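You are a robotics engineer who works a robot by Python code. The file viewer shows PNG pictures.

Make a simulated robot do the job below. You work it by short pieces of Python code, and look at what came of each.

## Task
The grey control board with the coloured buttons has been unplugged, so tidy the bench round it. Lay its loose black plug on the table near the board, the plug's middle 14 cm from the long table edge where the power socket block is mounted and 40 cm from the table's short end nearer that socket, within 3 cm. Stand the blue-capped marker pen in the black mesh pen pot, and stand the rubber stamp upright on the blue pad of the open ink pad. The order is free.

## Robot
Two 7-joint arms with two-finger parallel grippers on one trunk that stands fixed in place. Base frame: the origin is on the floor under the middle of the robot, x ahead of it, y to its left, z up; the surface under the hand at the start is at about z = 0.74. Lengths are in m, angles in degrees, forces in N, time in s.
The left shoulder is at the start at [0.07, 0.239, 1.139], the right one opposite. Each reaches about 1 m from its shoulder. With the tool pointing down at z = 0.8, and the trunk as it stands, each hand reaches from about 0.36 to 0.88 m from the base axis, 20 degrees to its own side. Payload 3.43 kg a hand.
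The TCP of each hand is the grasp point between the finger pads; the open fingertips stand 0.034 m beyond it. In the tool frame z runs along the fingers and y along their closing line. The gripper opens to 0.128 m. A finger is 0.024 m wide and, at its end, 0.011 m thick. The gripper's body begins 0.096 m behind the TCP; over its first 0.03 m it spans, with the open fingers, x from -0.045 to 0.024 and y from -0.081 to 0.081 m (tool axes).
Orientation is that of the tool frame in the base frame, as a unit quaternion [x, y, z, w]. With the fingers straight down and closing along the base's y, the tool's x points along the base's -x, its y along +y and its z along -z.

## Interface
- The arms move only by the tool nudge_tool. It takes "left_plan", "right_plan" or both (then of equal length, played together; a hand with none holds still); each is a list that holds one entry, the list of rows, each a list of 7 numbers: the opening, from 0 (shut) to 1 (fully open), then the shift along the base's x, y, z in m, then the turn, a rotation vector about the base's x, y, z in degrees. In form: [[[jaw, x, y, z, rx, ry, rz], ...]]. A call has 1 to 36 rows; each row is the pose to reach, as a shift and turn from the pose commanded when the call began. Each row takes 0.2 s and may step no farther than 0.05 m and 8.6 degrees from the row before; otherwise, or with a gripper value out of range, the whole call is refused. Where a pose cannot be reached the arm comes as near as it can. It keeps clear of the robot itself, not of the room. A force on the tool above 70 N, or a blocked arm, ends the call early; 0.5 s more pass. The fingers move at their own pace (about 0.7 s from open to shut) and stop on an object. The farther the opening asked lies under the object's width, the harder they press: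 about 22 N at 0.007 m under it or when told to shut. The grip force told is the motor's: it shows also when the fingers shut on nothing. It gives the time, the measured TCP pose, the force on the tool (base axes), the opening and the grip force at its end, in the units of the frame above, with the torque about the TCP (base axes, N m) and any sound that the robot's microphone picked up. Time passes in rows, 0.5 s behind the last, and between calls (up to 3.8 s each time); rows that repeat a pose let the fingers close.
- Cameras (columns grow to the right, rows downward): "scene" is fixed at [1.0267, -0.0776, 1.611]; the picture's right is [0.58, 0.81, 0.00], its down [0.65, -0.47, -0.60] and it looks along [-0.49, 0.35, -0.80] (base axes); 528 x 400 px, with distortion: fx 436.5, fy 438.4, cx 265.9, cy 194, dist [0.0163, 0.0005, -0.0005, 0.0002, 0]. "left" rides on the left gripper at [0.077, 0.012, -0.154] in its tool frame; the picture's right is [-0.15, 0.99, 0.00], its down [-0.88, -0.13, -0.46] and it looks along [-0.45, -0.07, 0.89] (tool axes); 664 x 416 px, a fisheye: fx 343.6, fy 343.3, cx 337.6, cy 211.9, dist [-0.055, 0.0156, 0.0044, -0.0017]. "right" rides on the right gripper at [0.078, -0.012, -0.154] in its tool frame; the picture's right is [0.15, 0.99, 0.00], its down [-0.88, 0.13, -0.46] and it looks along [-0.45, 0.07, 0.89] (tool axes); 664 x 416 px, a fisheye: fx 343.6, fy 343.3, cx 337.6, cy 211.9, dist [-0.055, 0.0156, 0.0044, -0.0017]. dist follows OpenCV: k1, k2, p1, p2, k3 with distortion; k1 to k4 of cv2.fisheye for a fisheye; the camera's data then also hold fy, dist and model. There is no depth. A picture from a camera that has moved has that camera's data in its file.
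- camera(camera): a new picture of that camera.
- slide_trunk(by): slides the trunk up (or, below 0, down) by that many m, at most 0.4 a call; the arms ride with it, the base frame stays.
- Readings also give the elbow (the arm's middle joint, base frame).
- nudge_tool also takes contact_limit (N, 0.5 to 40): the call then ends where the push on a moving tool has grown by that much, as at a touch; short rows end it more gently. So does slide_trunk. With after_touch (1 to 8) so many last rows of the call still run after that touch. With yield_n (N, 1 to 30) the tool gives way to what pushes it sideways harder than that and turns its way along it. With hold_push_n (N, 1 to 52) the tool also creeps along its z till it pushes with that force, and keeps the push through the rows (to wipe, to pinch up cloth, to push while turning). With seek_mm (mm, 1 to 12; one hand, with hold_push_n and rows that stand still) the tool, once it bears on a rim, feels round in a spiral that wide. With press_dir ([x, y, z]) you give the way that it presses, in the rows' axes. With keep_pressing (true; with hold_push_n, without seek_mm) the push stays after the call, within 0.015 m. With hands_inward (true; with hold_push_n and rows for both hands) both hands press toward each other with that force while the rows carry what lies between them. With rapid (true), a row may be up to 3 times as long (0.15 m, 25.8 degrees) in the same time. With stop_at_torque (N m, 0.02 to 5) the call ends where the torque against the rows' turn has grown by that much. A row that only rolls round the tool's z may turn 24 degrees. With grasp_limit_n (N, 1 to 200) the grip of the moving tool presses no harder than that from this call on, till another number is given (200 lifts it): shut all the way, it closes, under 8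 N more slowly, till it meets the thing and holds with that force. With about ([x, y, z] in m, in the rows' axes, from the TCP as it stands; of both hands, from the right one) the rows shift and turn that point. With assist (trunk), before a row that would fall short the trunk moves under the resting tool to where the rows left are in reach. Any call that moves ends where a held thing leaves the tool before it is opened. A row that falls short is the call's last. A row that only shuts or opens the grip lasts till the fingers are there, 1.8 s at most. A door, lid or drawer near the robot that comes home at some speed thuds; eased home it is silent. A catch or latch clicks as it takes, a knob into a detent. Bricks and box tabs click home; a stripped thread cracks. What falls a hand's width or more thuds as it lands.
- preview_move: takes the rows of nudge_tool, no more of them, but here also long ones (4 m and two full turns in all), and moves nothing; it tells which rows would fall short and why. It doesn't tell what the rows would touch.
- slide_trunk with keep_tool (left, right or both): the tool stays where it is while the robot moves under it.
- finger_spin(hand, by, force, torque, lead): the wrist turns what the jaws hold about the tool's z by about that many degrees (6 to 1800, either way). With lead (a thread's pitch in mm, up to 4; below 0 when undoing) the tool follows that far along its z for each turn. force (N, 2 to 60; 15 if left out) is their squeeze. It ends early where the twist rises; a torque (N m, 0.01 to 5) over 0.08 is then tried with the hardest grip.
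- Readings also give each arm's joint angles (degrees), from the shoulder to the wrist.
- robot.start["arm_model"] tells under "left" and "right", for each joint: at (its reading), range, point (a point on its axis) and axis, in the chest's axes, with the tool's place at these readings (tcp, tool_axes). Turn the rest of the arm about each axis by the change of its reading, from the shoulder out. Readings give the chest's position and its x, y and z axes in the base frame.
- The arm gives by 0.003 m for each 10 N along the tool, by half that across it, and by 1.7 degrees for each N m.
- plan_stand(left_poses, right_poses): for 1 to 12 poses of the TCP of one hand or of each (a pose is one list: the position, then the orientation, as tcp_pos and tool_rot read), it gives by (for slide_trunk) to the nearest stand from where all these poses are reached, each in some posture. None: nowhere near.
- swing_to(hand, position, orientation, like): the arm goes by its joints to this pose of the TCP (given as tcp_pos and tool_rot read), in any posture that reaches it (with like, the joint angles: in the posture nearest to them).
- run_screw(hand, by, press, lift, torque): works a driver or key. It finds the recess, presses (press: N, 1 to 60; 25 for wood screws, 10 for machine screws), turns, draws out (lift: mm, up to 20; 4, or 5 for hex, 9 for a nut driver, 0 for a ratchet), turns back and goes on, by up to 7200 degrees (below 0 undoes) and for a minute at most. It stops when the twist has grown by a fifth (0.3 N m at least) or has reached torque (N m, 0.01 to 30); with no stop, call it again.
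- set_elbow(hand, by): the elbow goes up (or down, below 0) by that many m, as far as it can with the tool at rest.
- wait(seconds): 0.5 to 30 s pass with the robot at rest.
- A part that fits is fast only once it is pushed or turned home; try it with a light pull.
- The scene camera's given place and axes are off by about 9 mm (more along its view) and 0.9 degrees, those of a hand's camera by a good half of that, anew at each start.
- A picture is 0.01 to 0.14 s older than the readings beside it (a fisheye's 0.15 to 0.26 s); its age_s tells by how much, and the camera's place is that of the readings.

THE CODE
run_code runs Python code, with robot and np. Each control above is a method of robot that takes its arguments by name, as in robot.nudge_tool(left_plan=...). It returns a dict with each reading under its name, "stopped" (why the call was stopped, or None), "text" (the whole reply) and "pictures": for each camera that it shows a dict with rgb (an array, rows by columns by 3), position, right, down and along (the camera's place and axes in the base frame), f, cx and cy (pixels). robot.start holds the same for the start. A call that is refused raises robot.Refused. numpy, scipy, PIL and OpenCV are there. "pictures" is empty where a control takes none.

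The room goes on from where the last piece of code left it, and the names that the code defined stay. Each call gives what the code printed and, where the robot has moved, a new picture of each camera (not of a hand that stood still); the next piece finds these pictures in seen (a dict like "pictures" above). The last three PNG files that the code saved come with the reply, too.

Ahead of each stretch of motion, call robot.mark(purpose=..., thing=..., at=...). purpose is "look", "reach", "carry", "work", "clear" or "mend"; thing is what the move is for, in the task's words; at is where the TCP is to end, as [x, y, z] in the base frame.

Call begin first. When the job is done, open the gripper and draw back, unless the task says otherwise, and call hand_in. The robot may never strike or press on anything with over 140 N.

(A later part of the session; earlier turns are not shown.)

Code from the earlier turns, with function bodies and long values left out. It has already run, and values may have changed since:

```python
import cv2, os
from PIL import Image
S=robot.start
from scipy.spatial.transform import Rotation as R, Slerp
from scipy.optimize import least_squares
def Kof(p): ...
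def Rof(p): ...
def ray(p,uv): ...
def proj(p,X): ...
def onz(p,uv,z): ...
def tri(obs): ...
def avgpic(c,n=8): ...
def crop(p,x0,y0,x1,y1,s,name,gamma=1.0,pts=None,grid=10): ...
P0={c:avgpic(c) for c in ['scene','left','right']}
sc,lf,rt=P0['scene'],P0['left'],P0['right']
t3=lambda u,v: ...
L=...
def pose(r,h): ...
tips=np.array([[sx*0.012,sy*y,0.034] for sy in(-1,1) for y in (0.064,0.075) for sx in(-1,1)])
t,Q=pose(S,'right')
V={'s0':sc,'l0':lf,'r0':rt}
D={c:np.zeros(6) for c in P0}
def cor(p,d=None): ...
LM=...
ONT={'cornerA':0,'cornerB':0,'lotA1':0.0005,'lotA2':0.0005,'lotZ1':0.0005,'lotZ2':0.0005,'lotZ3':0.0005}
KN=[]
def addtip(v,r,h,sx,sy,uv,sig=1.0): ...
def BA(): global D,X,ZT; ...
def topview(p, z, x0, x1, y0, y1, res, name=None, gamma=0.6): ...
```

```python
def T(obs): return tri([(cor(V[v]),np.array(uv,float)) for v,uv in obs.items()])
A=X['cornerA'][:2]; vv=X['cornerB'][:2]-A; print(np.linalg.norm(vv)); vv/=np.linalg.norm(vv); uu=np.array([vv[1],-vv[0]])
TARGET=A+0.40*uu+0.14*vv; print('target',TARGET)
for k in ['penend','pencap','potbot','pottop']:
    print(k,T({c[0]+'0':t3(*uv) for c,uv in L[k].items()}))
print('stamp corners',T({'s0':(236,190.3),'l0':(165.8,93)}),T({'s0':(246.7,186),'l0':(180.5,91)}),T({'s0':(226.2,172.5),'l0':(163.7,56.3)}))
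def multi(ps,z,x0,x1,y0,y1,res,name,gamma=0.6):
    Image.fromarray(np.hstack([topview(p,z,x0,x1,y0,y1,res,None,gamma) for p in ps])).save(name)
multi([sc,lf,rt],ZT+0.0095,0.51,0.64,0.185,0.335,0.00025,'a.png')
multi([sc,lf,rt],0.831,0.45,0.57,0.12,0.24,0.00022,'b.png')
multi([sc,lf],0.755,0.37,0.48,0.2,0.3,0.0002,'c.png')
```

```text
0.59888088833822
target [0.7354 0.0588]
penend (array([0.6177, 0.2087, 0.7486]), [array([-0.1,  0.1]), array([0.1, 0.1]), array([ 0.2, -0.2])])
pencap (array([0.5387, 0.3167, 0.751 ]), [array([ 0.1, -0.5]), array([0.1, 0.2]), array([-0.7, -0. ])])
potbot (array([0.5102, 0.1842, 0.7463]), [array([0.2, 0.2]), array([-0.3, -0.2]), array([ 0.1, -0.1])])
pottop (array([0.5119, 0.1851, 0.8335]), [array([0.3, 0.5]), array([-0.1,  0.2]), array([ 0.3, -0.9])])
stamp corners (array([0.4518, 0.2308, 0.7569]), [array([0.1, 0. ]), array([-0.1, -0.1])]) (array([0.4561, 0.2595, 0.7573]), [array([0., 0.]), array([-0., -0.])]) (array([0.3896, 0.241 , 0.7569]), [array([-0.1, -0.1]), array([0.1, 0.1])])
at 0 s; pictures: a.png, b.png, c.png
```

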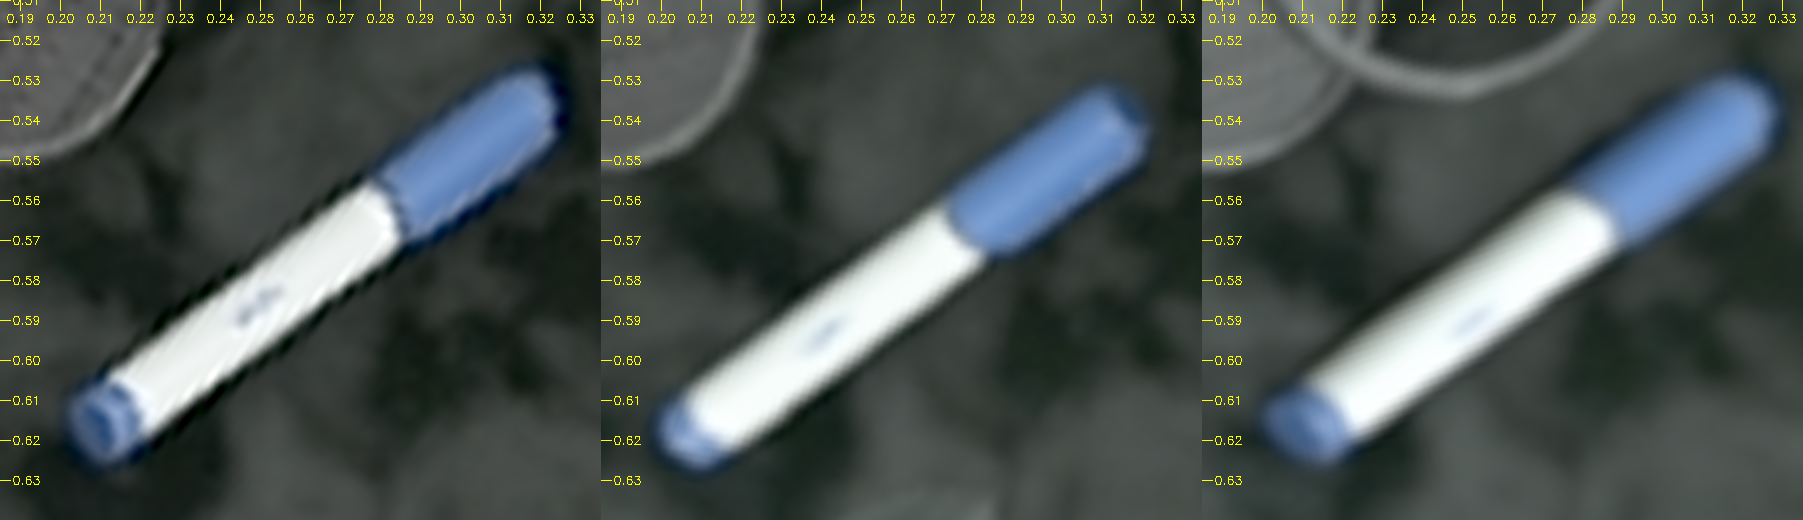

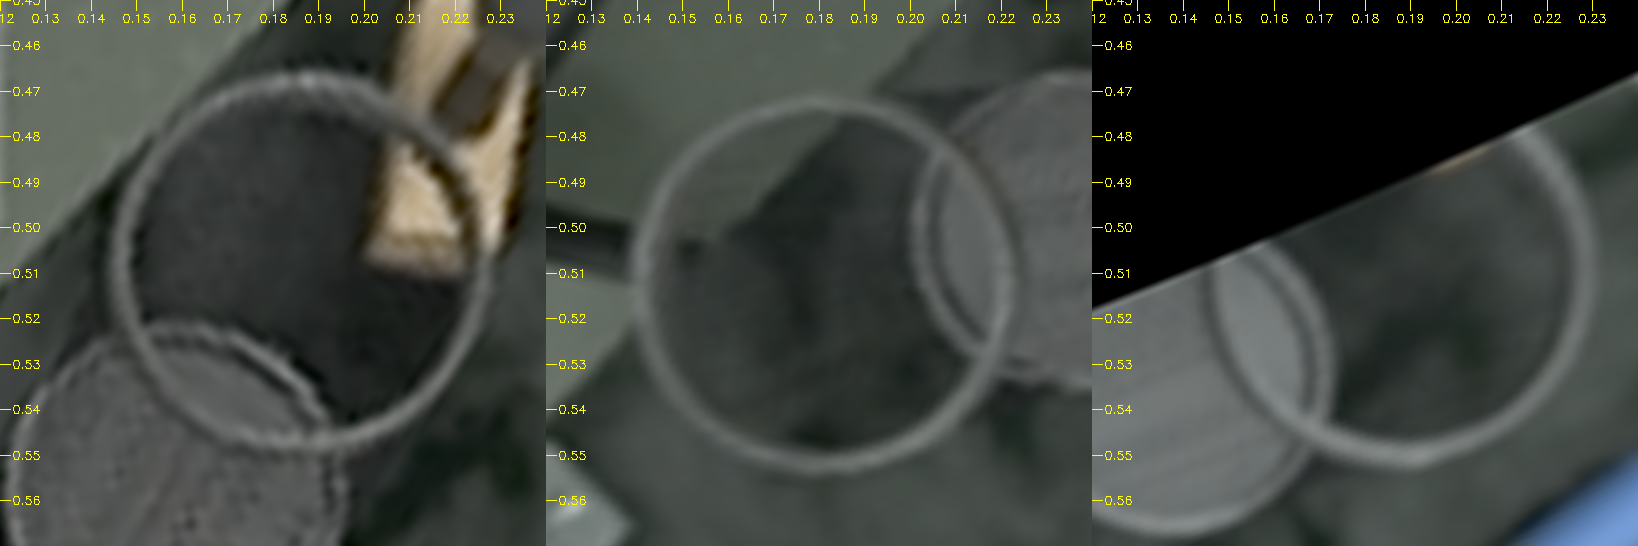

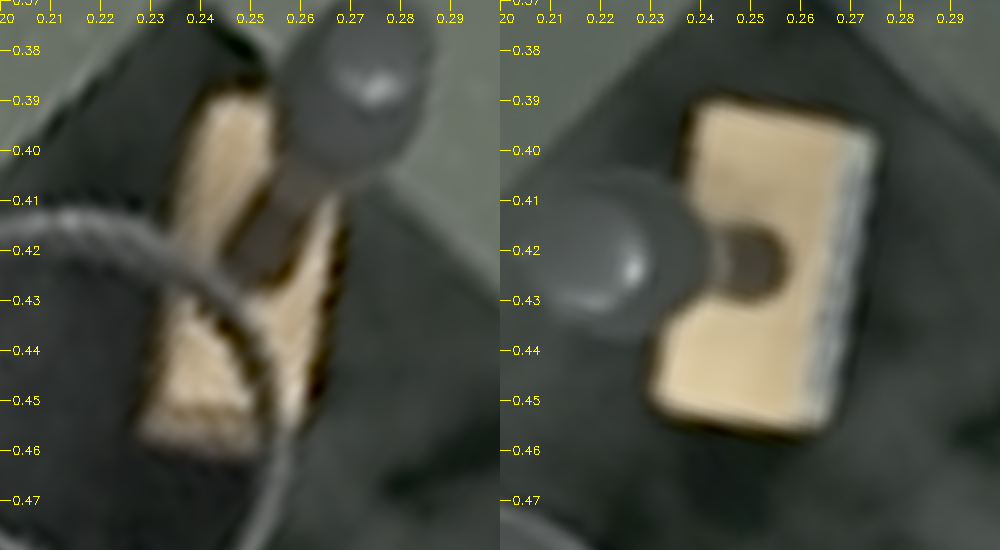

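```python
ST=dict(S)
CMD={h:pose(S,h) for h in ['left','right']}; JAW={'left':1.0,'right':1.0}
DOWN=R.from_quat([0,1,0,0])
def ori(yaw,tilt=0):
    # tilt>0: fingers point toward heading yaw (camera underneath); tilt<0: fingers point opposite to the heading (camera on top)
    return R.from_euler('z',yaw,degrees=True)*R.from_euler('y',-tilt,degrees=True)*DOWN
def fk(h,q,st=None,allp=False):
    st=st or ST; m=S['arm_model'][h]; M=np.eye(3); t=np.zeros(3); pts=[]
    for i in range(7):
        ax=np.array(m['axis'][i]); ax/=np.linalg.norm(ax); p=np.array(m['point'][i]); pts.append(M@p+t)
        Ri=R.from_rotvec(ax*np.radians(q[i]-m['at'][i])).as_matrix()
        t=t+M@(p-Ri@p); M=M@Ri
    C=np.array(st['chest axes']).T; c=np.array(st['chest position'])
    P=c+C@(M@np.array(m['tcp'])+t); Q=R.from_matrix(C@M@np.array(m['tool_axes']).T)
    if allp: return P,Q,np.array([c+C@p for p in pts])
    return P,Q
def ik(h,P,Q,q0,st=None):
    rg=np.array(S['arm_model'][h]['range']); q0=np.clip(q0,rg[:,0]+1.01,rg[:,1]-1.01)
    def f(q):
        p,r=fk(h,q,st); return np.r_[(p-P)*1000,(r*Q.inv()).as_rotvec()*300,(q-q0)*0.02]
    s=least_squares(f,q0,bounds=(rg[:,0]+1,rg[:,1]-1),max_nfev=40); return s.x,np.linalg.norm(s.fun[:6])
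def path(h,wps,v=0.04,w=7.5,start=None,jaw0=None,blend=0.03,ease=True):
    p0,q0=start or CMD[h]; j0=JAW[h] if jaw0 is None else jaw0
    Ps=[p0];Qs=[q0];Js=[j0];Ts=[0]
    for wp in wps:
        p,q,j=wp[:3]; vs=wp[3] if len(wp)>3 else v
        p=np.array(p,float); q=Qs[-1] if q is None else q; j=Js[-1] if j is None else j
        Ts.append(Ts[-1]+max(np.linalg.norm(p-Ps[-1])/vs,np.degrees((q*Qs[-1].inv()).magnitude())/w,0.3)); Ps.append(p);Qs.append(q);Js.append(j)
    Ps=np.array(Ps); sl=Slerp(Ts,R.concatenate(Qs)); Tt=Ts[-1]; hw=0.8
    n=int(np.ceil(Tt+2*hw)); out=[]
    for t in np.linspace(-hw,Tt+hw,n+1)[1:]:
        tt=np.clip(t+np.linspace(-hw,hw,15),0,Tt)
        out.append((np.array([np.interp(tt,Ts,Ps[:,k]).mean() for k in range(3)]),sl(tt).mean(),float(np.interp(tt,Ts,Js).mean())))
    return out
def rows(h,ps):
    p0,q0=CMD[h]
    return [[[float(np.clip(j,0,1))]+list(map(float,p-p0))+list(map(float,np.degrees((q*q0.inv()).as_rotvec()))) for p,q,j in ps]]
def show(r,hs):
    print('t',r['time_s'],'stopped',r['stopped'],'chest',r['chest position'])
    for h in hs: print(h,{k[len(h)+1:]:v for k,v in r.items() if k.startswith(h+'_')})
    ex=[l for l in r['text'].splitlines() if not l.startswith(('left_','right_','time_s','chest','trunk'))]
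    if ex: print(ex)
def run(left=None,right=None,**kw):
    global ST
    pl={h:list(p) for h,p in (('left',left),('right',right)) if p}
    n=max(len(p) for p in pl.values())
    for p in pl.values(): p+= [p[-1]]*(n-len(p))
    r=robot.nudge_tool(**{h+'_plan':rows(h,p) for h,p in pl.items()},**kw); ST=r
    for h,p in pl.items():
        CMD[h]=(p[-1][0],p[-1][1]) if not r['stopped'] else pose(r,h); JAW[h]=p[-1][2]
    show(r,pl); return r
def prev(h,wps):
    r=robot.preview_move(**{h+'_plan':rows(h,[(np.array(p,float),q,1.0) for p,q in wps])}); print(r['text']); return r
def sim(h,wps,q=None,start=None,st=None):
    q=np.array(ST[h+'_joint angles']) if q is None else q; cur=start or CMD[h]
    for p,Q in wps:
        worst=0
        for pp,qq,_ in path(h,[(p,Q,None)],v=0.06,w=15,start=cur):
            q,e=ik(h,pp,qq,q,st); worst=max(worst,e)
        cur=(np.array(p,float),Q); pts=fk(h,q,st,True)[2]
        print(np.round(p,3),np.round(q),'err %.1f'%worst,'elb',pts[3].round(2),'wr',pts[5].round(2))
    return q
print(fk('left',S['left_joint angles'])[0],ori(0,30).apply([0,0,1]),ori(0,30).apply([0.077,0,-0.154]))
PAD=np.mean([X['pad%d'%i] for i in (1,2,3,4)],0); print(PAD)
stampw=[([.423,.2505,.90],ori(-8)),([.423,.2505,.815],ori(-8)),([.423,.2505,.90],ori(-8)),([.7096,.492,.88],ori(-45)),([.7096,.492,.826],ori(-45)),([.7096,.492,.92],ori(-45))]
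qL=sim('left',stampw); r=prev('left',stampw); print(r.keys())
plugw=[([.818,.108,.88],ori(0)),([.818,.108,.776],ori(0)),([.818,.108,.80],ori(0)),([.735,.059,.776],ori(45)),([.735,.059,.95],ori(45))]
qR=sim('right',plugw); r=prev('right',plugw)
```

```text
[0.5204 0.497  1.1297] [ 0.5    0.    -0.866] [-0.1437  0.      0.0949]
[0.7096 0.492  0.7507]
[0.423 0.25  0.9  ] [-47. 141.  32. 137.  96. -49.  71.] err 0.0 elb [0.34 0.49 1.36] wr [0.42 0.25 1.14]
[0.423 0.25  0.815] [-60. 143.  30. 135.  79. -45.  82.] err 0.0 elb [0.39 0.48 1.29] wr [0.42 0.25 1.05]
[0.423 0.25  0.9  ] [-47. 141.  33. 137.  96. -50.  71.] err 0.0 elb [0.34 0.5  1.35] wr [0.42 0.25 1.14]
[0.71  0.492 0.88 ] [-65. 144.  24.  63. 137. -60. -43.] err 0.0 elb [0.4  0.48 1.26] wr [0.71 0.49 1.12]
[0.71  0.492 0.826] [-65. 146.  15.  69. 143. -49. -45.] err 19.1 elb [0.41 0.47 1.26] wr [0.69 0.49 1.07]
[0.71  0.492 0.92 ] [-60. 146.  19.  63. 142. -62. -45.] err 13.3 elb [0.4  0.47 1.29] wr [0.71 0.49 1.16]
left hand would fall short: row 5 (row 5: joint 1, 2 at its end (1 is at the shoulder); short by 0.02 m and 0.0 degrees; another posture of the arm reaches the last pose; with assist the robot looks for a place from which the rows are in reach)
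dict_keys(['stopped', 'text', 'left hand would fall short', 'pictures'])
[0.818 0.108 0.88 ] [  88.  -21.  -87.   10.  -94.   83. -150.] err 44.3 elb [ 0.46 -0.06  1.13] wr [0.77 0.08 1.12]
[0.818 0.108 0.776] [  80.  -20.  -90.   10.  -96.   75. -149.] err 52.1 elb [ 0.46 -0.06  1.07] wr [0.76 0.08 1.02]
[0.818 0.108 0.8  ] [  81.  -20.  -86.   10.  -99.   78. -149.] err 51.2 elb [ 0.46 -0.06  1.08] wr [0.76 0.08 1.04]
[0.735 0.059 0.776] [  83.   -3. -100.   49.  -90.   77. -171.] err 42.6 elb [ 0.49 -0.18  1.08] wr [0.72 0.06 1.01]
[0.735 0.059 0.95 ] [  93.   -2.  -87.   51.  -90.   93. -171.] err 12.6 elb [ 0.5  -0.19  1.16] wr [0.72 0.06 1.19]
right hand would fall short: row 1, 2, 3, 4, 5 (row 1: the arm is stretched; short by 0.099 m and 0.0 degrees; another posture of the arm reaches the last pose; with assist the robot looks for a place from which the rows are in reach)
at 0 s; pictures: scene
```

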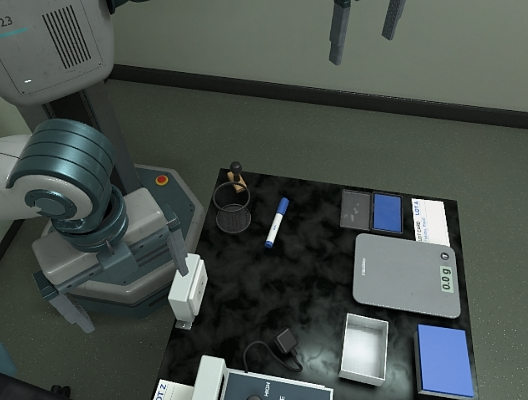

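```python
def stz(dz):
    s=dict(ST); s['chest position']=np.array(ST['chest position'])+[0,0,dz]; return s
for dz in (-0.08,-0.14):
    print('==== dz',dz); st=stz(dz)
    q=sim('left',stampw,start=(CMD['left'][0]+[0,0,dz],CMD['left'][1]),st=st)
    for a,yaw in ((45,-54),(45,-100),(55,-54),(55,-100)):
        print('-- pen',a,yaw)
        w=[([.52,.345,.85],ori(-54,a)),([.54,.316,.772],ori(-54,a)),([.55,.31,.90],ori(-54,a)),([.515,.18,.99],ori(yaw,a-90)),([.515,.18,.88],ori(yaw,a-90)),([.54,.17,.99],ori(yaw,a-90)),
           ([.80,.108,.88],ori(0,10)),([.815,.108,.776],ori(0,10)),([.735,.059,.776],ori(30,10)),([.70,.15,.95],ori(20,10))]
        sim('left',w,q=q,start=(np.array(stampw[-1][0]),stampw[-1][1]),st=st)
```

```text
.07]
[0.515 0.18  0.99 ] [ -64.  146.   79.  123.   97. -114.  -18.] err 91.9 elb [0.41 0.45 1.22] wr [0.46 0.12 1.18]
[0.515 0.18  0.88 ] [ -65.  146.   67.  127.   90. -103.  -14.] err 107.2 elb [0.41 0.45 1.2 ] wr [0.46 0.14 1.1 ]
[0.54 0.17 0.99] [ -65.  146.   80.  120.   94. -114.  -21.] err 105.2 elb [0.41 0.45 1.21] wr [0.48 0.12 1.18]
[0.8   0.108 0.88 ] [-65. 146.  60.  92. 101. -55.  54.] err 130.4 elb [0.41 0.46 1.2 ] wr [0.65 0.22 1.12]
[0.815 0.108 0.776] [-65. 146.  49.  96.  99. -42.  56.] err 168.3 elb [0.41 0.46 1.2 ] wr [0.64 0.25 1.05]
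[0.735 0.059 0.776] [-65. 146.  53. 105.  92. -48.  97.] err 168.8 elb [0.41 0.46 1.2 ] wr [0.59 0.21 1.06]
[0.7  0.15 0.95] [-65. 146.  71.  96. 100. -76.  78.] err 155.6 elb [0.41 0.45 1.21] wr [0.62 0.19 1.18]
-- pen 55 -54
[0.52  0.345 0.85 ] [-48.  94.  33. 123. 119. -27. -42.] err 0.0 elb [0.12 0.67 1.07] wr [0.41 0.5  0.99]
[0.54  0.316 0.772] [-65. 106.  33. 119. 145.  -9. -71.] err 0.0 elb [0.2  0.65 1.09] wr [0.43 0.47 0.91]
[0.55 0.31 0.9 ] [-32. 111.  14. 123. 145. -15. -57.] err 0.0 elb [0.18 0.64 1.18] wr [0.44 0.47 1.04]
[0.515 0.18  0.99 ] [ -65.  146.   78.  106.  120. -112.   17.] err 71.0 elb [0.41 0.45 1.21] wr [0.56 0.15 1.2 ]
[0.515 0.18  0.88 ] [-65. 146.  64. 111. 114. -96.  16.] err 84.3 elb [0.41 0.45 1.2 ] wr [0.55 0.16 1.11]
[0.54 0.17 0.99] [ -65.  146.   77.  104.  118. -111.   15.] err 87.4 elb [0.41 0.45 1.21] wr [0.57 0.15 1.2 ]
[0.8   0.108 0.88 ] [-65. 146.  60.  92. 101. -55.  54.] err 130.4 elb [0.41 0.46 1.2 ] wr [0.65 0.22 1.12]
[0.815 0.108 0.776] [-65. 146.  49.  96.  99. -42.  56.] err 168.3 elb [0.41 0.46 1.2 ] wr [0.64 0.25 1.05]
[0.735 0.059 0.776] [-65. 146.  53. 105.  92. -48.  97.] err 168.8 elb [0.41 0.46 1.2 ] wr [0.59 0.21 1.06]
[0.7  0.15 0.95] [-65. 146.  71.  96. 100. -76.  78.] err 155.6 elb [0.41 0.45 1.21] wr [0.62 0.19 1.18]
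-- pen 55 -100
[0.52  0.345 0.85 ] [-48.  94.  33. 123. 119. -27. -42.] err 0.0 elb [0.12 0.67 1.07] wr [0.41 0.5  0.99]
[0.54  0.316 0.772] [-65. 106.  33. 119. 145.  -9. -71.] err 0.0 elb [0.2  0.65 1.09] wr [0.43 0.47 0.91]
[0.55 0.31 0.9 ] [-32. 111.  14. 123. 145. -15. -57.] err 0.0 elb [0.18 0.64 1.18] wr [0.44 0.47 1.04]
[0.515 0.18  0.99 ] [ -65.  146.   83.  121.  100. -112.  -18.] err 62.5 elb [0.41 0.45 1.21] wr [0.47 0.12 1.2 ]
[0.515 0.18  0.88 ] [-65. 146.  67. 125.  93. -97. -15.] err 77.1 elb [0.41 0.45 1.21] wr [0.47 0.14 1.11]
[0.54 0.17 0.99] [ -65.  146.   82.  118.   98. -111.  -22.] err 75.4 elb [0.41 0.45 1.21] wr [0.49 0.12 1.2 ]
[0.8   0.108 0.88 ] [-65. 146.  60.  92. 101. -55.  54.] err 130.4 elb [0.41 0.46 1.2 ] wr [0.65 0.22 1.12]
[0.815 0.108 0.776] [-65. 146.  49.  96.  99. -42.  56.] err 168.3 elb [0.41 0.46 1.2 ] wr [0.64 0.25 1.05]
[0.735 0.059 0.776] [-65. 146.  53. 105.  92. -48.  97.] err 168.8 elb [0.41 0.46 1.2 ] wr [0.59 0.21 1.06]
[0.7  0.15 0.95] [-65. 146.  71.  96. 100. -76.  78.] err 155.6 elb [0.41 0.45 1.21] wr [0.62 0.19 1.18]
==== dz -0.14
[0.423 0.25  0.9  ] [-28. 140.  36. 132. 122. -61.  53.] err 0.0 elb [0.25 0.5  1.29] wr [0.42 0.25 1.14]
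[0.423 0.25  0.815] [-37. 142.  31. 136. 108. -50.  62.] err 0.0 elb [0.3  0.49 1.26] wr [0.42 0.25 1.05]
[0.423 0.25  0.9  ] [-28. 139.  36. 132. 122. -61.  54.] err 0.0 elb [0.25 0.5  1.28] wr [0.42 0.25 1.14]
[0.71  0.492 0.88 ] [-59. 139.  43.  60. 123. -81. -38.] err 0.0 elb [0.37 0.5  1.15] wr [0.71 0.49 1.12]
[0.71  0.492 0.826] [-63. 138.  42.  62. 122. -76. -37.] err 0.0 elb [0.38 0.51 1.13] wr [0.71 0.49 1.06]
[0.71  0.492 0.92 ] [-57. 140.  43.  57. 124. -85. -40.] err 0.0 elb [0.37 0.5  1.17] wr [0.71 0.49 1.16]
-- pen 45 -54
[0.52  0.345 0.85 ] [-45.  96.  45. 124. 109. -44. -23.] err 0.0 elb [0.14 0.66 1.03] wr [0.42 0.48 1.02]
[0.54  0.316 0.772] [-57. 104.  40. 123. 103. -28. -21.] err 0.0 elb [0.19 0.65 1.05] wr [0.44 0.45 0.94]
[0.55 0.31 0.9 ] [-44. 105.  48. 122. 113. -43. -18.] err 0.0 elb [0.18 0.65 1.08] wr [0.45 0.45 1.07]
[0.515 0.18  0.99 ] [ -59.  146.   73.  106.  125. -114.   16.] err 111.9 elb [0.39 0.45 1.19] wr [0.55 0.16 1.17]
[0.515 0.18  0.88 ] [ -65.  146.   70.  108.  119. -110.   17.] err 109.0 elb [0.41 0.45 1.15] wr [0.56 0.16 1.09]
[0.54 0.17 0.99] [ -60.  146.   74.  103.  123. -114.   14.] err 127.3 elb [0.4  0.45 1.18] wr [0.57 0.16 1.17]
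[0.8   0.108 0.88 ] [-65. 146.  67.  90. 101. -62.  52.] err 123.2 elb [0.41 0.45 1.14] wr [0.65 0.22 1.11]
[0.815 0.108 0.776] [-65. 146.  55.  93. 100. -49.  54.] err 149.3 elb [0.41 0.46 1.14] wr [0.65 0.24 1.03]
[0.735 0.059 0.776] [-65. 146.  59. 103.  95. -55.  95.] err 150.5 elb [0.41 0.46 1.14] wr [0.6  0.19 1.04]
[0.7  0.15 0.95] [-65. 146.  79.  93. 100. -84.  77.] err 138.8 elb [0.41 0.45 1.15] wr [0.62 0.19 1.18]
-- pen 45 -100
[0.52  0.345 0.85 ] [-45.  96.  45. 124. 109. -44. -23.] err 0.0 elb [0.14 0.66 1.03] wr [0.42 0.48 1.02]
[0.54  0.316 0.772] [-57. 104.  40. 123. 103. -28. -21.] err 0.0 elb [0.19 0.65 1.05] wr [0.44 0.45 0.94]
[0.55 0.31 0.9 ] [-44. 105.  48. 122. 113. -43. -18.] err 0.0 elb [0.18 0.65 1.08] wr [0.45 0.45 1.07]
[0.515 0.18  0.99 ] [ -56.  146.   78.  121.  101. -114.  -22.] err 95.0 elb [0.38 0.45 1.2 ] wr [0.46 0.12 1.18]
[0.515 0.18  0.88 ] [ -65.  146.   75.  125.   94. -111.  -16.] err 95.5 elb [0.41 0.45 1.15] wr [0.46 0.12 1.09]
[0.54 0.17 0.99] [ -58.  146.   80.  118.   98. -114.  -25.] err 105.9 elb [0.39 0.45 1.19] wr [0.47 0.13 1.18]
[0.8   0.108 0.88 ] [-65. 146.  67.  90. 101. -62.  52.] err 122.2 elb [0.41 0.45 1.14] wr [0.65 0.22 1.11]
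[0.815 0.108 0.776] [-65. 146.  55.  93. 100. -49.  54.] err 149.3 elb [0.41 0.46 1.14] wr [0.65 0.24 1.03]
[0.735 0.059 0.776] [-65. 146.  59. 103.  95. -55.  95.] err 150.5 elb [0.41 0.46 1.14] wr [0.6  0.19 1.04]
[0.7  0.15 0.95] [-65. 146.  79.  93. 100. -84.  77.] err 138.8 elb [0.41 0.45 1.15] wr [0.62 0.19 1.18]
-- pen 55 -54
[0.52  0.345 0.85 ] [-49.  92.  46. 124. 116. -36. -33.] err 0.0 elb [0.11 0.67 1.01] wr [0.41 0.5  0.99]
[0.54  0.316 0.772] [-61. 100.  41. 122. 117. -19. -39.] err 0.0 elb [0.17 0.66 1.03] wr [0.43 0.47 0.91]
[0.55 0.31 0.9 ] [-46. 100.  47. 123. 117. -34. -26.] err 0.0 elb [0.16 0.66 1.05] wr [0.44 0.47 1.04]
[0.515 0.18  0.99 ] [ -61.  146.   79.  104.  123. -114.   16.] err 77.3 elb [0.4  0.45 1.18] wr [0.55 0.15 1.19]
[0.515 0.18  0.88 ] [ -65.  146.   71.  109.  117. -105.   17.] err 74.7 elb [0.41 0.45 1.15] wr [0.56 0.15 1.1 ]
[0.54 0.17 0.99] [ -62.  146.   80.  102.  121. -114.   14.] err 92.9 elb [0.4  0.45 1.17] wr [0.57 0.16 1.19]
[0.8   0.108 0.88 ] [-65. 146.  67.  90. 101. -62.  52.] err 122.2 elb [0.41 0.45 1.14] wr [0.65 0.22 1.11]
[0.815 0.108 0.776] [-65. 146.  55.  93. 100. -49.  54.] err 149.3 elb [0.41 0.46 1.14] wr [0.65 0.24 1.03]
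[0.735 0.059 0.776] [-65. 146.  59. 103.  95. -55.  95.] err 150.5 elb [0.41 0.46 1.14] wr [0.6  0.19 1.04]
[0.7  0.15 0.95] [-65. 146.  79.  93. 100. -84.  77.] err 138.8 elb [0.41 0.45 1.15] wr [0.62 0.19 1.18]
-- pen 55 -100
[0.52  0.345 0.85 ] [-49.  92.  46. 124. 116. -36. -33.] err 0.0 elb [0.11 0.67 1.01] wr [0.41 0.5  0.99]
[0.54  0.316 0.772] [-61. 100.  41. 122. 117. -19. -39.] err 0.0 elb [0.17 0.66 1.03] wr [0.43 0.47 0.91]
[0.55 0.31 0.9 ] [-46. 100.  47. 123. 117. -34. -26.] err 0.0 elb [0.16 0.66 1.05] wr [0.44 0.47 1.04]
[0.515 0.18  0.99 ] [ -60.  146.   84.  118.  104. -114.  -22.] err 65.3 elb [0.39 0.45 1.19] wr [0.47 0.12 1.19]
[0.515 0.18  0.88 ] [ -65.  146.   76.  123.   97. -105.  -17.] err 66.5 elb [0.41 0.45 1.15] wr [0.47 0.12 1.1 ]
[0.54 0.17 0.99] [ -62.  146.   85.  115.  101. -114.  -25.] err 77.3 elb [0.4  0.45 1.17] wr [0.49 0.13 1.19]
[0.8   0.108 0.88 ] [-65. 146.  67.  90. 101. -62.  52.] err 122.2 elb [0.41 0.45 1.14] wr [0.65 0.22 1.11]
[0.815 0.108 0.776] [-65. 146.  55.  93. 100. -49.  54.] err 149.3 elb [0.41 0.46 1.14] wr [0.65 0.24 1.03]
[0.735 0.059 0.776] [-65. 146.  59. 103.  95. -55.  95.] err 150.5 elb [0.41 0.46 1.14] wr [0.6  0.19 1.04]
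[0.7  0.15 0.95] [-65. 146.  79.  93. 100. -84.  77.] err 138.8 elb [0.41 0.45 1.15] wr [0.62 0.19 1.18]
at 0 s; pictures: none, as the robot has not moved
```

```python
P1=np.array([.423,.2505,.93]);Q1=ori(-8)
for seed in ([90,55,-90,135,90,-90,0],[110,55,-100,135,90,-90,0]):
    q1,e=ik('left',P1,Q1,np.array(seed,float)); print('=====',q1.round(),e)
    qa=np.array(S['left_joint angles'])
    print(np.array([fk('left',qa+(q1-qa)*t)[0] for t in np.linspace(0,1,7)]).round(2).tolist())
    q=sim('left',stampw[1:],q=q1,start=(P1,Q1))
    for a,yaw in ((45,20),(50,0),(55,20)):
        print('-- pen',a,yaw)
        w=[([.52,.345,.85],ori(-54,a)),([.54,.316,.772],ori(-54,a)),([.55,.31,.90],ori(-54,a)),([.515,.18,1.0],ori(yaw,a-90)),([.515,.18,.88],ori(yaw,a-90)),([.57,.2,.96],ori(yaw,a-90)),
           ([.80,.108,.88],ori(0,10)),([.815,.108,.776],ori(0,10)),([.735,.059,.776],ori(30,10)),([.70,.15,.95],ori(20,10))]
        sim('left',w,q=q,start=(np.array(stampw[-1][0]),stampw[-1][1]))
```

```text
135.  77. -84.  73.] err 0.0 elb [0.34 0.57 1.1 ] wr [0.42 0.25 1.05]
[0.423 0.25  0.9  ] [ 91.  56. -92. 137.  90. -89.  73.] err 0.0 elb [0.34 0.58 1.14] wr [0.42 0.25 1.14]
[0.71  0.492 0.88 ] [ 89.  49. -92.  63.  91. -87. -31.] err 0.0 elb [0.38 0.54 1.13] wr [0.71 0.49 1.12]
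[0.71  0.492 0.826] [ 84.  48. -93.  62.  90. -82. -31.] err 0.0 elb [0.38 0.54 1.11] wr [0.71 0.49 1.06]
[0.71  0.492 0.92 ] [ 92.  49. -91.  63.  91. -91. -31.] err 0.0 elb [0.38 0.54 1.15] wr [0.71 0.49 1.16]
-- pen 45 20
[0.52  0.345 0.85 ] [ 71.  83. -91. 121.  97. -32. -27.] err 0.0 elb [0.15 0.66 1.11] wr [0.42 0.48 1.02]
[0.54  0.316 0.772] [ 65.  75. -95. 115.  88. -24. -22.] err 0.0 elb [0.2  0.64 1.08] wr [0.44 0.45 0.94]
[0.55 0.31 0.9 ] [ 77.  78. -87. 121.  94. -39. -16.] err 0.0 elb [0.19 0.65 1.11] wr [0.45 0.45 1.07]
[0.515 0.18  1.   ] [  97.   37.  -97.   87.  138. -102.   73.] err 0.0 elb [0.43 0.47 1.18] wr [0.67 0.24 1.17]
[0.515 0.18  0.88 ] [  88.   36. -101.   86.  131.  -95.   67.] err 0.0 elb [0.43 0.47 1.12] wr [0.67 0.24 1.05]
[0.57 0.2  0.96] [  93.   33.  -99.   73.  134. -107.   64.] err 0.0 elb [0.45 0.45 1.16] wr [0.73 0.26 1.13]
[0.8   0.108 0.88 ] [  94.   14. -105.   58.   94.  -73.   45.] err 0.0 elb [0.49 0.31 1.16] wr [0.76 0.11 1.11]
[0.815 0.108 0.776] [  85.   10. -107.   48.   92.  -66.   40.] err 0.0 elb [0.5  0.28 1.1 ] wr [0.77 0.11 1.01]
[0.735 0.059 0.776] [  89.   10. -111.   68.   86.  -70.   90.] err 0.0 elb [0.5  0.29 1.12] wr [0.7  0.04 1.01]
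[0.7  0.15 0.95] [ 104.   26. -106.   87.   93.  -79.   80.] err 0.0 elb [0.46 0.4  1.23] wr [0.66 0.14 1.18]
-- pen 50 0
[0.52  0.345 0.85 ] [ 69.  84. -91. 120. 105. -26. -36.] err 0.0 elb [0.14 0.66 1.11] wr [0.41 0.49 1.  ]
[0.54  0.316 0.772] [ 63.  76. -95. 114.  98. -18. -34.] err 0.0 elb [0.19 0.65 1.07] wr [0.43 0.46 0.92]
[0.55 0.31 0.9 ] [ 75.  80. -88. 121.  98. -32. -22.] err 0.0 elb [0.18 0.66 1.11] wr [0.44 0.46 1.05]
[0.515 0.18  1.   ] [ 100.   32.  -99.   88.  132. -109.   60.] err 0.0 elb [0.45 0.44 1.2 ] wr [0.67 0.18 1.18]
[0.515 0.18  0.88 ] [  90.   31. -103.   87.  124. -101.   55.] err 0.0 elb [0.45 0.43 1.13] wr [0.67 0.18 1.06]
[0.57 0.2  0.96] [  96.   28. -101.   74.  126. -112.   49.] err 0.0 elb [0.46 0.41 1.17] wr [0.72 0.2  1.14]
[0.8   0.108 0.88 ] [  94.   14. -104.   58.   93.  -74.   45.] err 0.0 elb [0.49 0.31 1.16] wr [0.76 0.11 1.11]
[0.815 0.108 0.776] [  85.   10. -105.   48.   91.  -67.   40.] err 0.0 elb [0.5  0.28 1.09] wr [0.77 0.11 1.01]
[0.735 0.059 0.776] [  88.   11. -109.   68.   85.  -71.   90.] err 0.0 elb [0.5  0.29 1.11] wr [0.7  0.04 1.01]
[0.7  0.15 0.95] [ 103.   27. -105.   87.   92.  -80.   80.] err 0.0 elb [0.46 0.4  1.22] wr [0.66 0.14 1.18]
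-- pen 55 20
[0.52  0.345 0.85 ] [ 65.  85. -90. 119. 118. -21. -50.] err 0.0 elb [0.14 0.66 1.11] wr [0.41 0.5  0.99]
[0.54  0.316 0.772] [ 59.  76. -92. 113. 117. -13. -54.] err 0.0 elb [0.19 0.65 1.07] wr [0.43 0.47 0.91]
[0.55 0.31 0.9 ] [ 74.  81. -90. 121. 105. -26. -30.] err 0.0 elb [0.17 0.66 1.11] wr [0.44 0.47 1.04]
[0.515 0.18  1.   ] [ 99.  39. -96.  94. 131. -98.  77.] err 0.0 elb [0.42 0.48 1.19] wr [0.64 0.23 1.19]
[0.515 0.18  0.88 ] [  90.   38. -100.   94.  123.  -90.   72.] err 0.0 elb [0.43 0.48 1.13] wr [0.64 0.23 1.07]
[0.57 0.2  0.96] [  96.   35.  -98.   81.  127. -101.   67.] err 0.0 elb [0.44 0.46 1.17] wr [0.7  0.25 1.15]
[0.8   0.108 0.88 ] [  94.   14. -103.   58.   93.  -74.   45.] err 0.0 elb [0.49 0.31 1.16] wr [0.76 0.11 1.11]
[0.815 0.108 0.776] [  85.   10. -105.   48.   90.  -67.   40.] err 0.0 elb [0.5  0.28 1.09] wr [0.77 0.11 1.01]
[0.735 0.059 0.776] [  88.   11. -109.   68.   85.  -71.   90.] err 0.0 elb [0.5  0.29 1.11] wr [0.7  0.04 1.01]
[0.7  0.15 0.95] [ 103.   27. -104.   87.   92.  -80.   80.] err 0.0 elb [0.46 0.4  1.22] wr [0.66 0.14 1.18]
===== [ 105.   55. -103.  137.   95.  -83.   72.] 0.00953442832732585
[[0.52, 0.5, 1.13], [0.45, 0.57, 1.08], [0.41, 0.55, 1.0], [0.42, 0.47, 0.93], [0.43, 0.37, 0.91], [0.43, 0.28, 0.92], [0.42, 0.25, 0.93]]
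[0.423 0.25  0.815] [  92.   54. -110.  135.   78.  -76.   74.] err 0.0 elb [0.35 0.57 1.14] wr [0.42 0.25 1.05]
[0.423 0.25  0.9  ] [ 102.   55. -105.  137.   91.  -81.   73.] err 0.0 elb [0.34 0.57 1.19] wr [0.42 0.25 1.14]
[0.71  0.492 0.88 ] [  95.   49. -104.   63.   97.  -82.  -31.] err 0.0 elb [0.38 0.54 1.16] wr [0.71 0.49 1.12]
[0.71  0.492 0.826] [  90.   48. -104.   62.   97.  -77.  -32.] err 0.0 elb [0.38 0.54 1.13] wr [0.71 0.49 1.06]
[0.71  0.492 0.92 ] [  98.   49. -103.   63.   98.  -86.  -31.] err 0.0 elb [0.38 0.54 1.18] wr [0.71 0.49 1.16]
-- pen 45 20
[0.52  0.345 0.85 ] [  82.   83. -103.  121.   98.  -31.  -27.] err 0.0 elb [0.16 0.66 1.12] wr [0.42 0.48 1.02]
[0.54  0.316 0.772] [  76.   74. -107.  115.   89.  -20.  -22.] err 0.0 elb [0.21 0.64 1.09] wr [0.44 0.45 0.94]
[0.55 0.31 0.9 ] [  88.   78. -100.  121.   95.  -36.  -17.] err 0.0 elb [0.19 0.65 1.13] wr [0.45 0.45 1.07]
[0.515 0.18  1.   ] [ 103.   36. -108.   87.  143.  -98.   68.] err 0.0 elb [0.43 0.47 1.21] wr [0.67 0.24 1.17]
[0.515 0.18  0.88 ] [  94.   35. -111.   86.  136.  -91.   63.] err 0.0 elb [0.44 0.46 1.15] wr [0.67 0.24 1.05]
[0.57 0.2  0.96] [  99.   32. -109.   73.  140. -103.   59.] err 0.0 elb [0.45 0.44 1.19] wr [0.73 0.26 1.13]
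[0.8   0.108 0.88 ] [  98.   13. -114.   58.  102.  -68.   44.] err 0.0 elb [0.49 0.3  1.19] wr [0.76 0.11 1.11]
[0.815 0.108 0.776] [  88.    8. -115.   48.  100.  -62.   39.] err 0.0 elb [0.5  0.27 1.11] wr [0.77 0.11 1.01]
[0.735 0.059 0.776] [  94.    8. -121.   68.   95.  -63.   90.] err 0.0 elb [0.5  0.27 1.15] wr [0.7  0.04 1.01]
[0.7  0.15 0.95] [ 111.   24. -117.   87.  100.  -71.   79.] err 0.0 elb [0.45 0.39 1.27] wr [0.66 0.14 1.18]
-- pen 50 0
[0.52  0.345 0.85 ] [  80.   84. -103.  120.  107.  -25.  -37.] err 0.0 elb [0.15 0.66 1.12] wr [0.41 0.49 1.  ]
[0.54  0.316 0.772] [  73.   75. -107.  114.  101.  -15.  -36.] err 0.0 elb [0.2  0.65 1.09] wr [0.43 0.46 0.92]
[0.55 0.31 0.9 ] [  86.   79. -101.  121.  100.  -30.  -23.] err 0.0 elb [0.18 0.65 1.13] wr [0.44 0.46 1.05]
[0.515 0.18  1.   ] [ 106.   30. -109.   88.  136. -104.   55.] err 0.0 elb [0.44 0.43 1.23] wr [0.67 0.18 1.18]
[0.515 0.18  0.88 ] [  96.   29. -112.   87.  129.  -96.   51.] err 0.0 elb [0.46 0.42 1.17] wr [0.67 0.18 1.06]
[0.57 0.2  0.96] [ 101.   27. -111.   74.  132. -107.   45.] err 0.0 elb [0.46 0.41 1.2 ] wr [0.72 0.2  1.14]
[0.8   0.108 0.88 ] [  98.   13. -113.   58.  101.  -69.   44.] err 0.0 elb [0.49 0.3  1.18] wr [0.76 0.11 1.11]
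[0.815 0.108 0.776] [  88.    9. -114.   48.   99.  -63.   39.] err 0.0 elb [0.5  0.27 1.11] wr [0.77 0.11 1.01]
[0.735 0.059 0.776] [  93.    8. -120.   68.   94.  -64.   90.] err 0.0 elb [0.5  0.27 1.15] wr [0.7  0.04 1.01]
[0.7  0.15 0.95] [ 110.   24. -116.   87.  100.  -72.   79.] err 0.0 elb [0.45 0.39 1.26] wr [0.66 0.14 1.18]
-- pen 55 20
[0.52  0.345 0.85 ] [  76.   85. -101.  119.  120.  -20.  -52.] err 0.0 elb [0.14 0.66 1.12] wr [0.41 0.5  0.99]
[0.54  0.316 0.772] [  66.   76. -101.  113.  123.  -11.  -59.] err 0.0 elb [0.19 0.65 1.08] wr [0.43 0.47 0.91]
[0.55 0.31 0.9 ] [  85.   81. -102.  121.  107.  -24.  -32.] err 0.0 elb [0.17 0.66 1.12] wr [0.44 0.47 1.04]
[0.515 0.18  1.   ] [ 106.   38. -107.   94.  136.  -93.   72.] err 0.0 elb [0.42 0.48 1.23] wr [0.64 0.23 1.19]
[0.515 0.18  0.88 ] [  96.   37. -110.   94.  128.  -85.   68.] err 0.0 elb [0.43 0.47 1.17] wr [0.64 0.23 1.07]
[0.57 0.2  0.96] [ 102.   34. -108.   81.  133.  -96.   63.] err 0.0 elb [0.44 0.46 1.2 ] wr [0.7  0.25 1.15]
[0.8   0.108 0.88 ] [  97.   13. -112.   58.  100.  -69.   44.] err 0.0 elb [0.49 0.31 1.18] wr [0.76 0.11 1.11]
[0.815 0.108 0.776] [  88.    9. -113.   48.   98.  -63.   39.] err 0.0 elb [0.5  0.28 1.11] wr [0.77 0.11 1.01]
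[0.735 0.059 0.776] [  93.    8. -119.   68.   93.  -64.   90.] err 0.0 elb [0.5  0.27 1.14] wr [0.7  0.04 1.01]
[0.7  0.15 0.95] [ 110.   25. -115.   87.   99.  -73.   79.] err 0.0 elb [0.45 0.39 1.26] wr [0.66 0.14 1.18]
at 0 s; pictures: none, as the robot has not moved
```

```python
robot.mark(purpose='reach',thing='rubber stamp',at=[.423,.2505,.818])
q1,e=ik('left',P1,Q1,np.array([92,55,-90,135,90,-90,70.]))
r=robot.swing_to(hand='left',position=P1.tolist(),orientation=Q1.as_quat().tolist(),like=q1.tolist()); ST=r; show(r,['left'])
CMD['left']=(P1,Q1)
def snap(c,name,n=6):
    p=avgpic(c,n); p['cam']=c; V[name]=p; return p
l1=snap('left','l1'); s1=snap('scene','s1')
crop(l1,0,0,664,416,2,'a.png',0.7,grid=50)
multi([lf,l1],0.757,0.37,0.48,0.2,0.3,0.0002,'b.png')
multi([lf,l1],0.805,0.37,0.48,0.2,0.3,0.0002,'c.png')
```

```text
t 6.7 stopped None chest [0.0046, 0.0008, 1.1397]
left {'tcp_pos': [0.4223, 0.2507, 0.9309], 'tool_rot': [0.071, 0.997, -0.003, 0.0], 'contact_force': [-0.3, 0.1, 0.4], 'torque': [0.03, 0.04, 0.01], 'grip_width': 0.1279, 'grasp_force': 0.2, 'joint angles': [91.9, 56.3, -86.4, 137.4, 94.3, -92.5, 73.2], 'elbow': [0.3358, 0.5802, 1.1494]}
at 7 s; pictures: scene, left, a.png, b.png, c.png
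```

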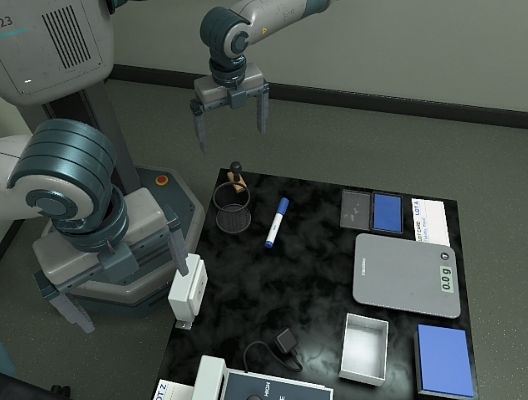

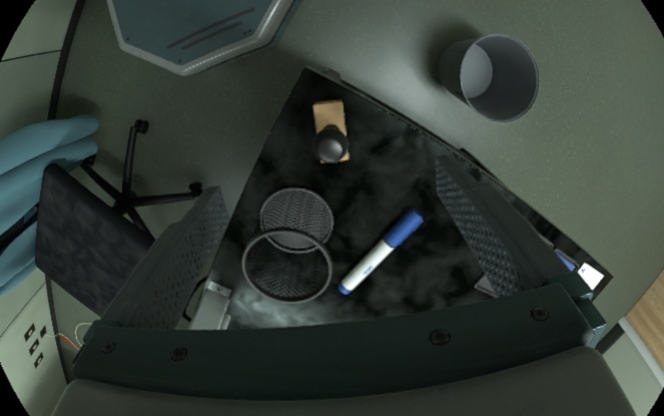

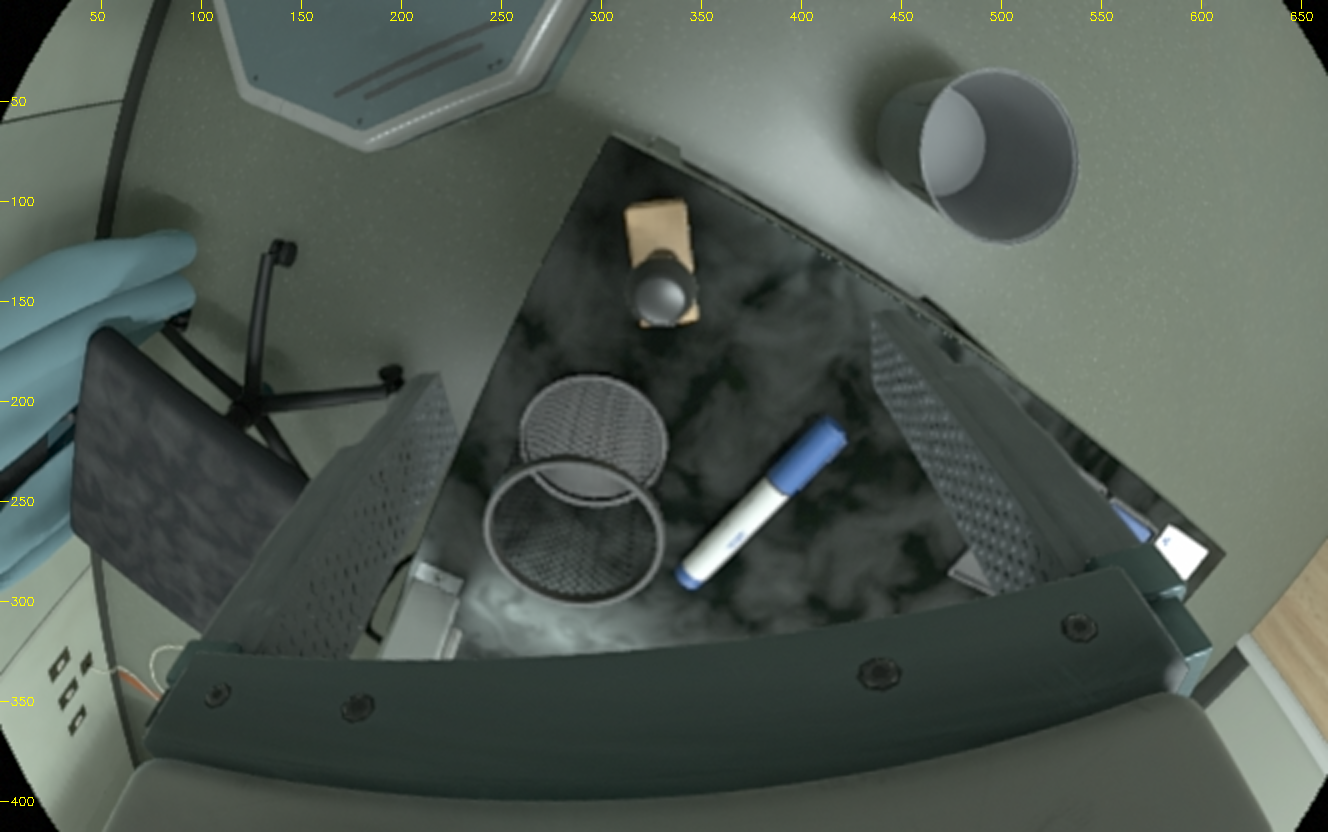

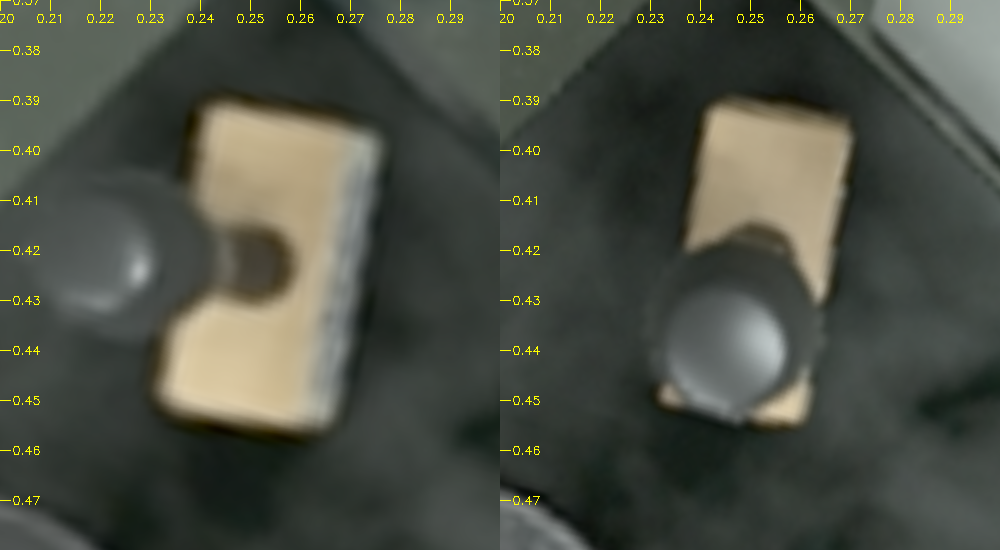

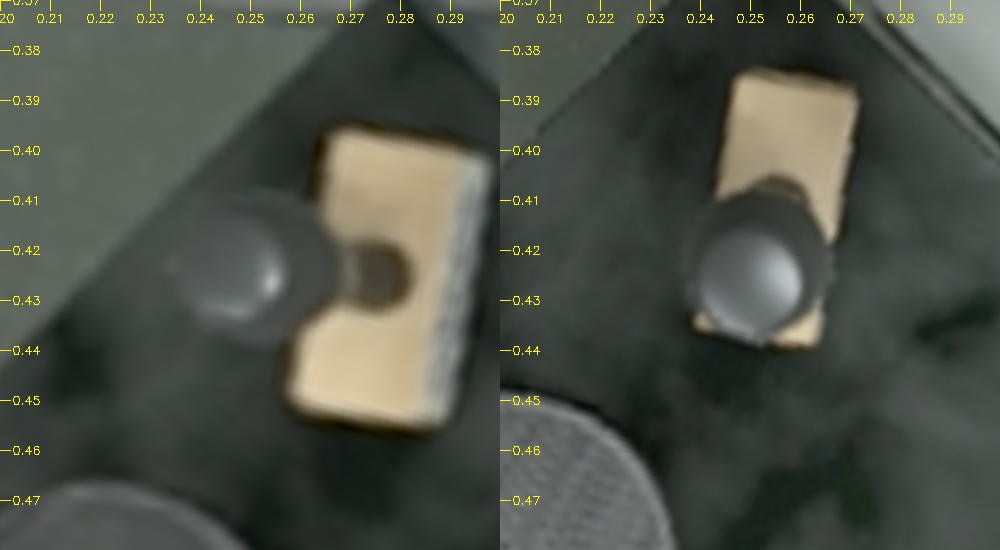

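```python
G=np.array([.4232,.2512,.815])
ps=path('left',[(G+[0,0,.04],None,0.5,0.035),(G,None,0.45,0.02)])
ps+=[(G,Q1,0.45),(G,Q1,0.14),(G,Q1,0.14)]
r=run(left=ps)
l2=snap('left','l2',3); s2=snap('scene','s2',3)
crop(l2,200,60,480,320,4,'a.png',0.7,grid=20); crop(s2,180,100,310,260,6,'b.png',0.6)
```

```text
t 9.3 stopped None chest [0.0055, 0.001, 1.1383]
left {'tcp_pos': [0.4236, 0.2503, 0.8143], 'tool_rot': [0.07, 0.998, -0.002, -0.001], 'contact_force': [-0.5, -0.5, 1.3], 'mean force': [0.03, -0.09, -0.19], 'torque': [-0.01, 0.01, 0.0], 'grip_width': 0.0283, 'grasp_force': 21.5, 'joint angles': [79.8, 55.7, -94.4, 135.6, 76.7, -85.1, 72.6], 'elbow': [0.3319, 0.576, 1.0896]}
["left joints allow a turn about the tool's z of: [250.0, -100.0]"]
at 9 s; pictures: scene, left, a.png, b.png
```

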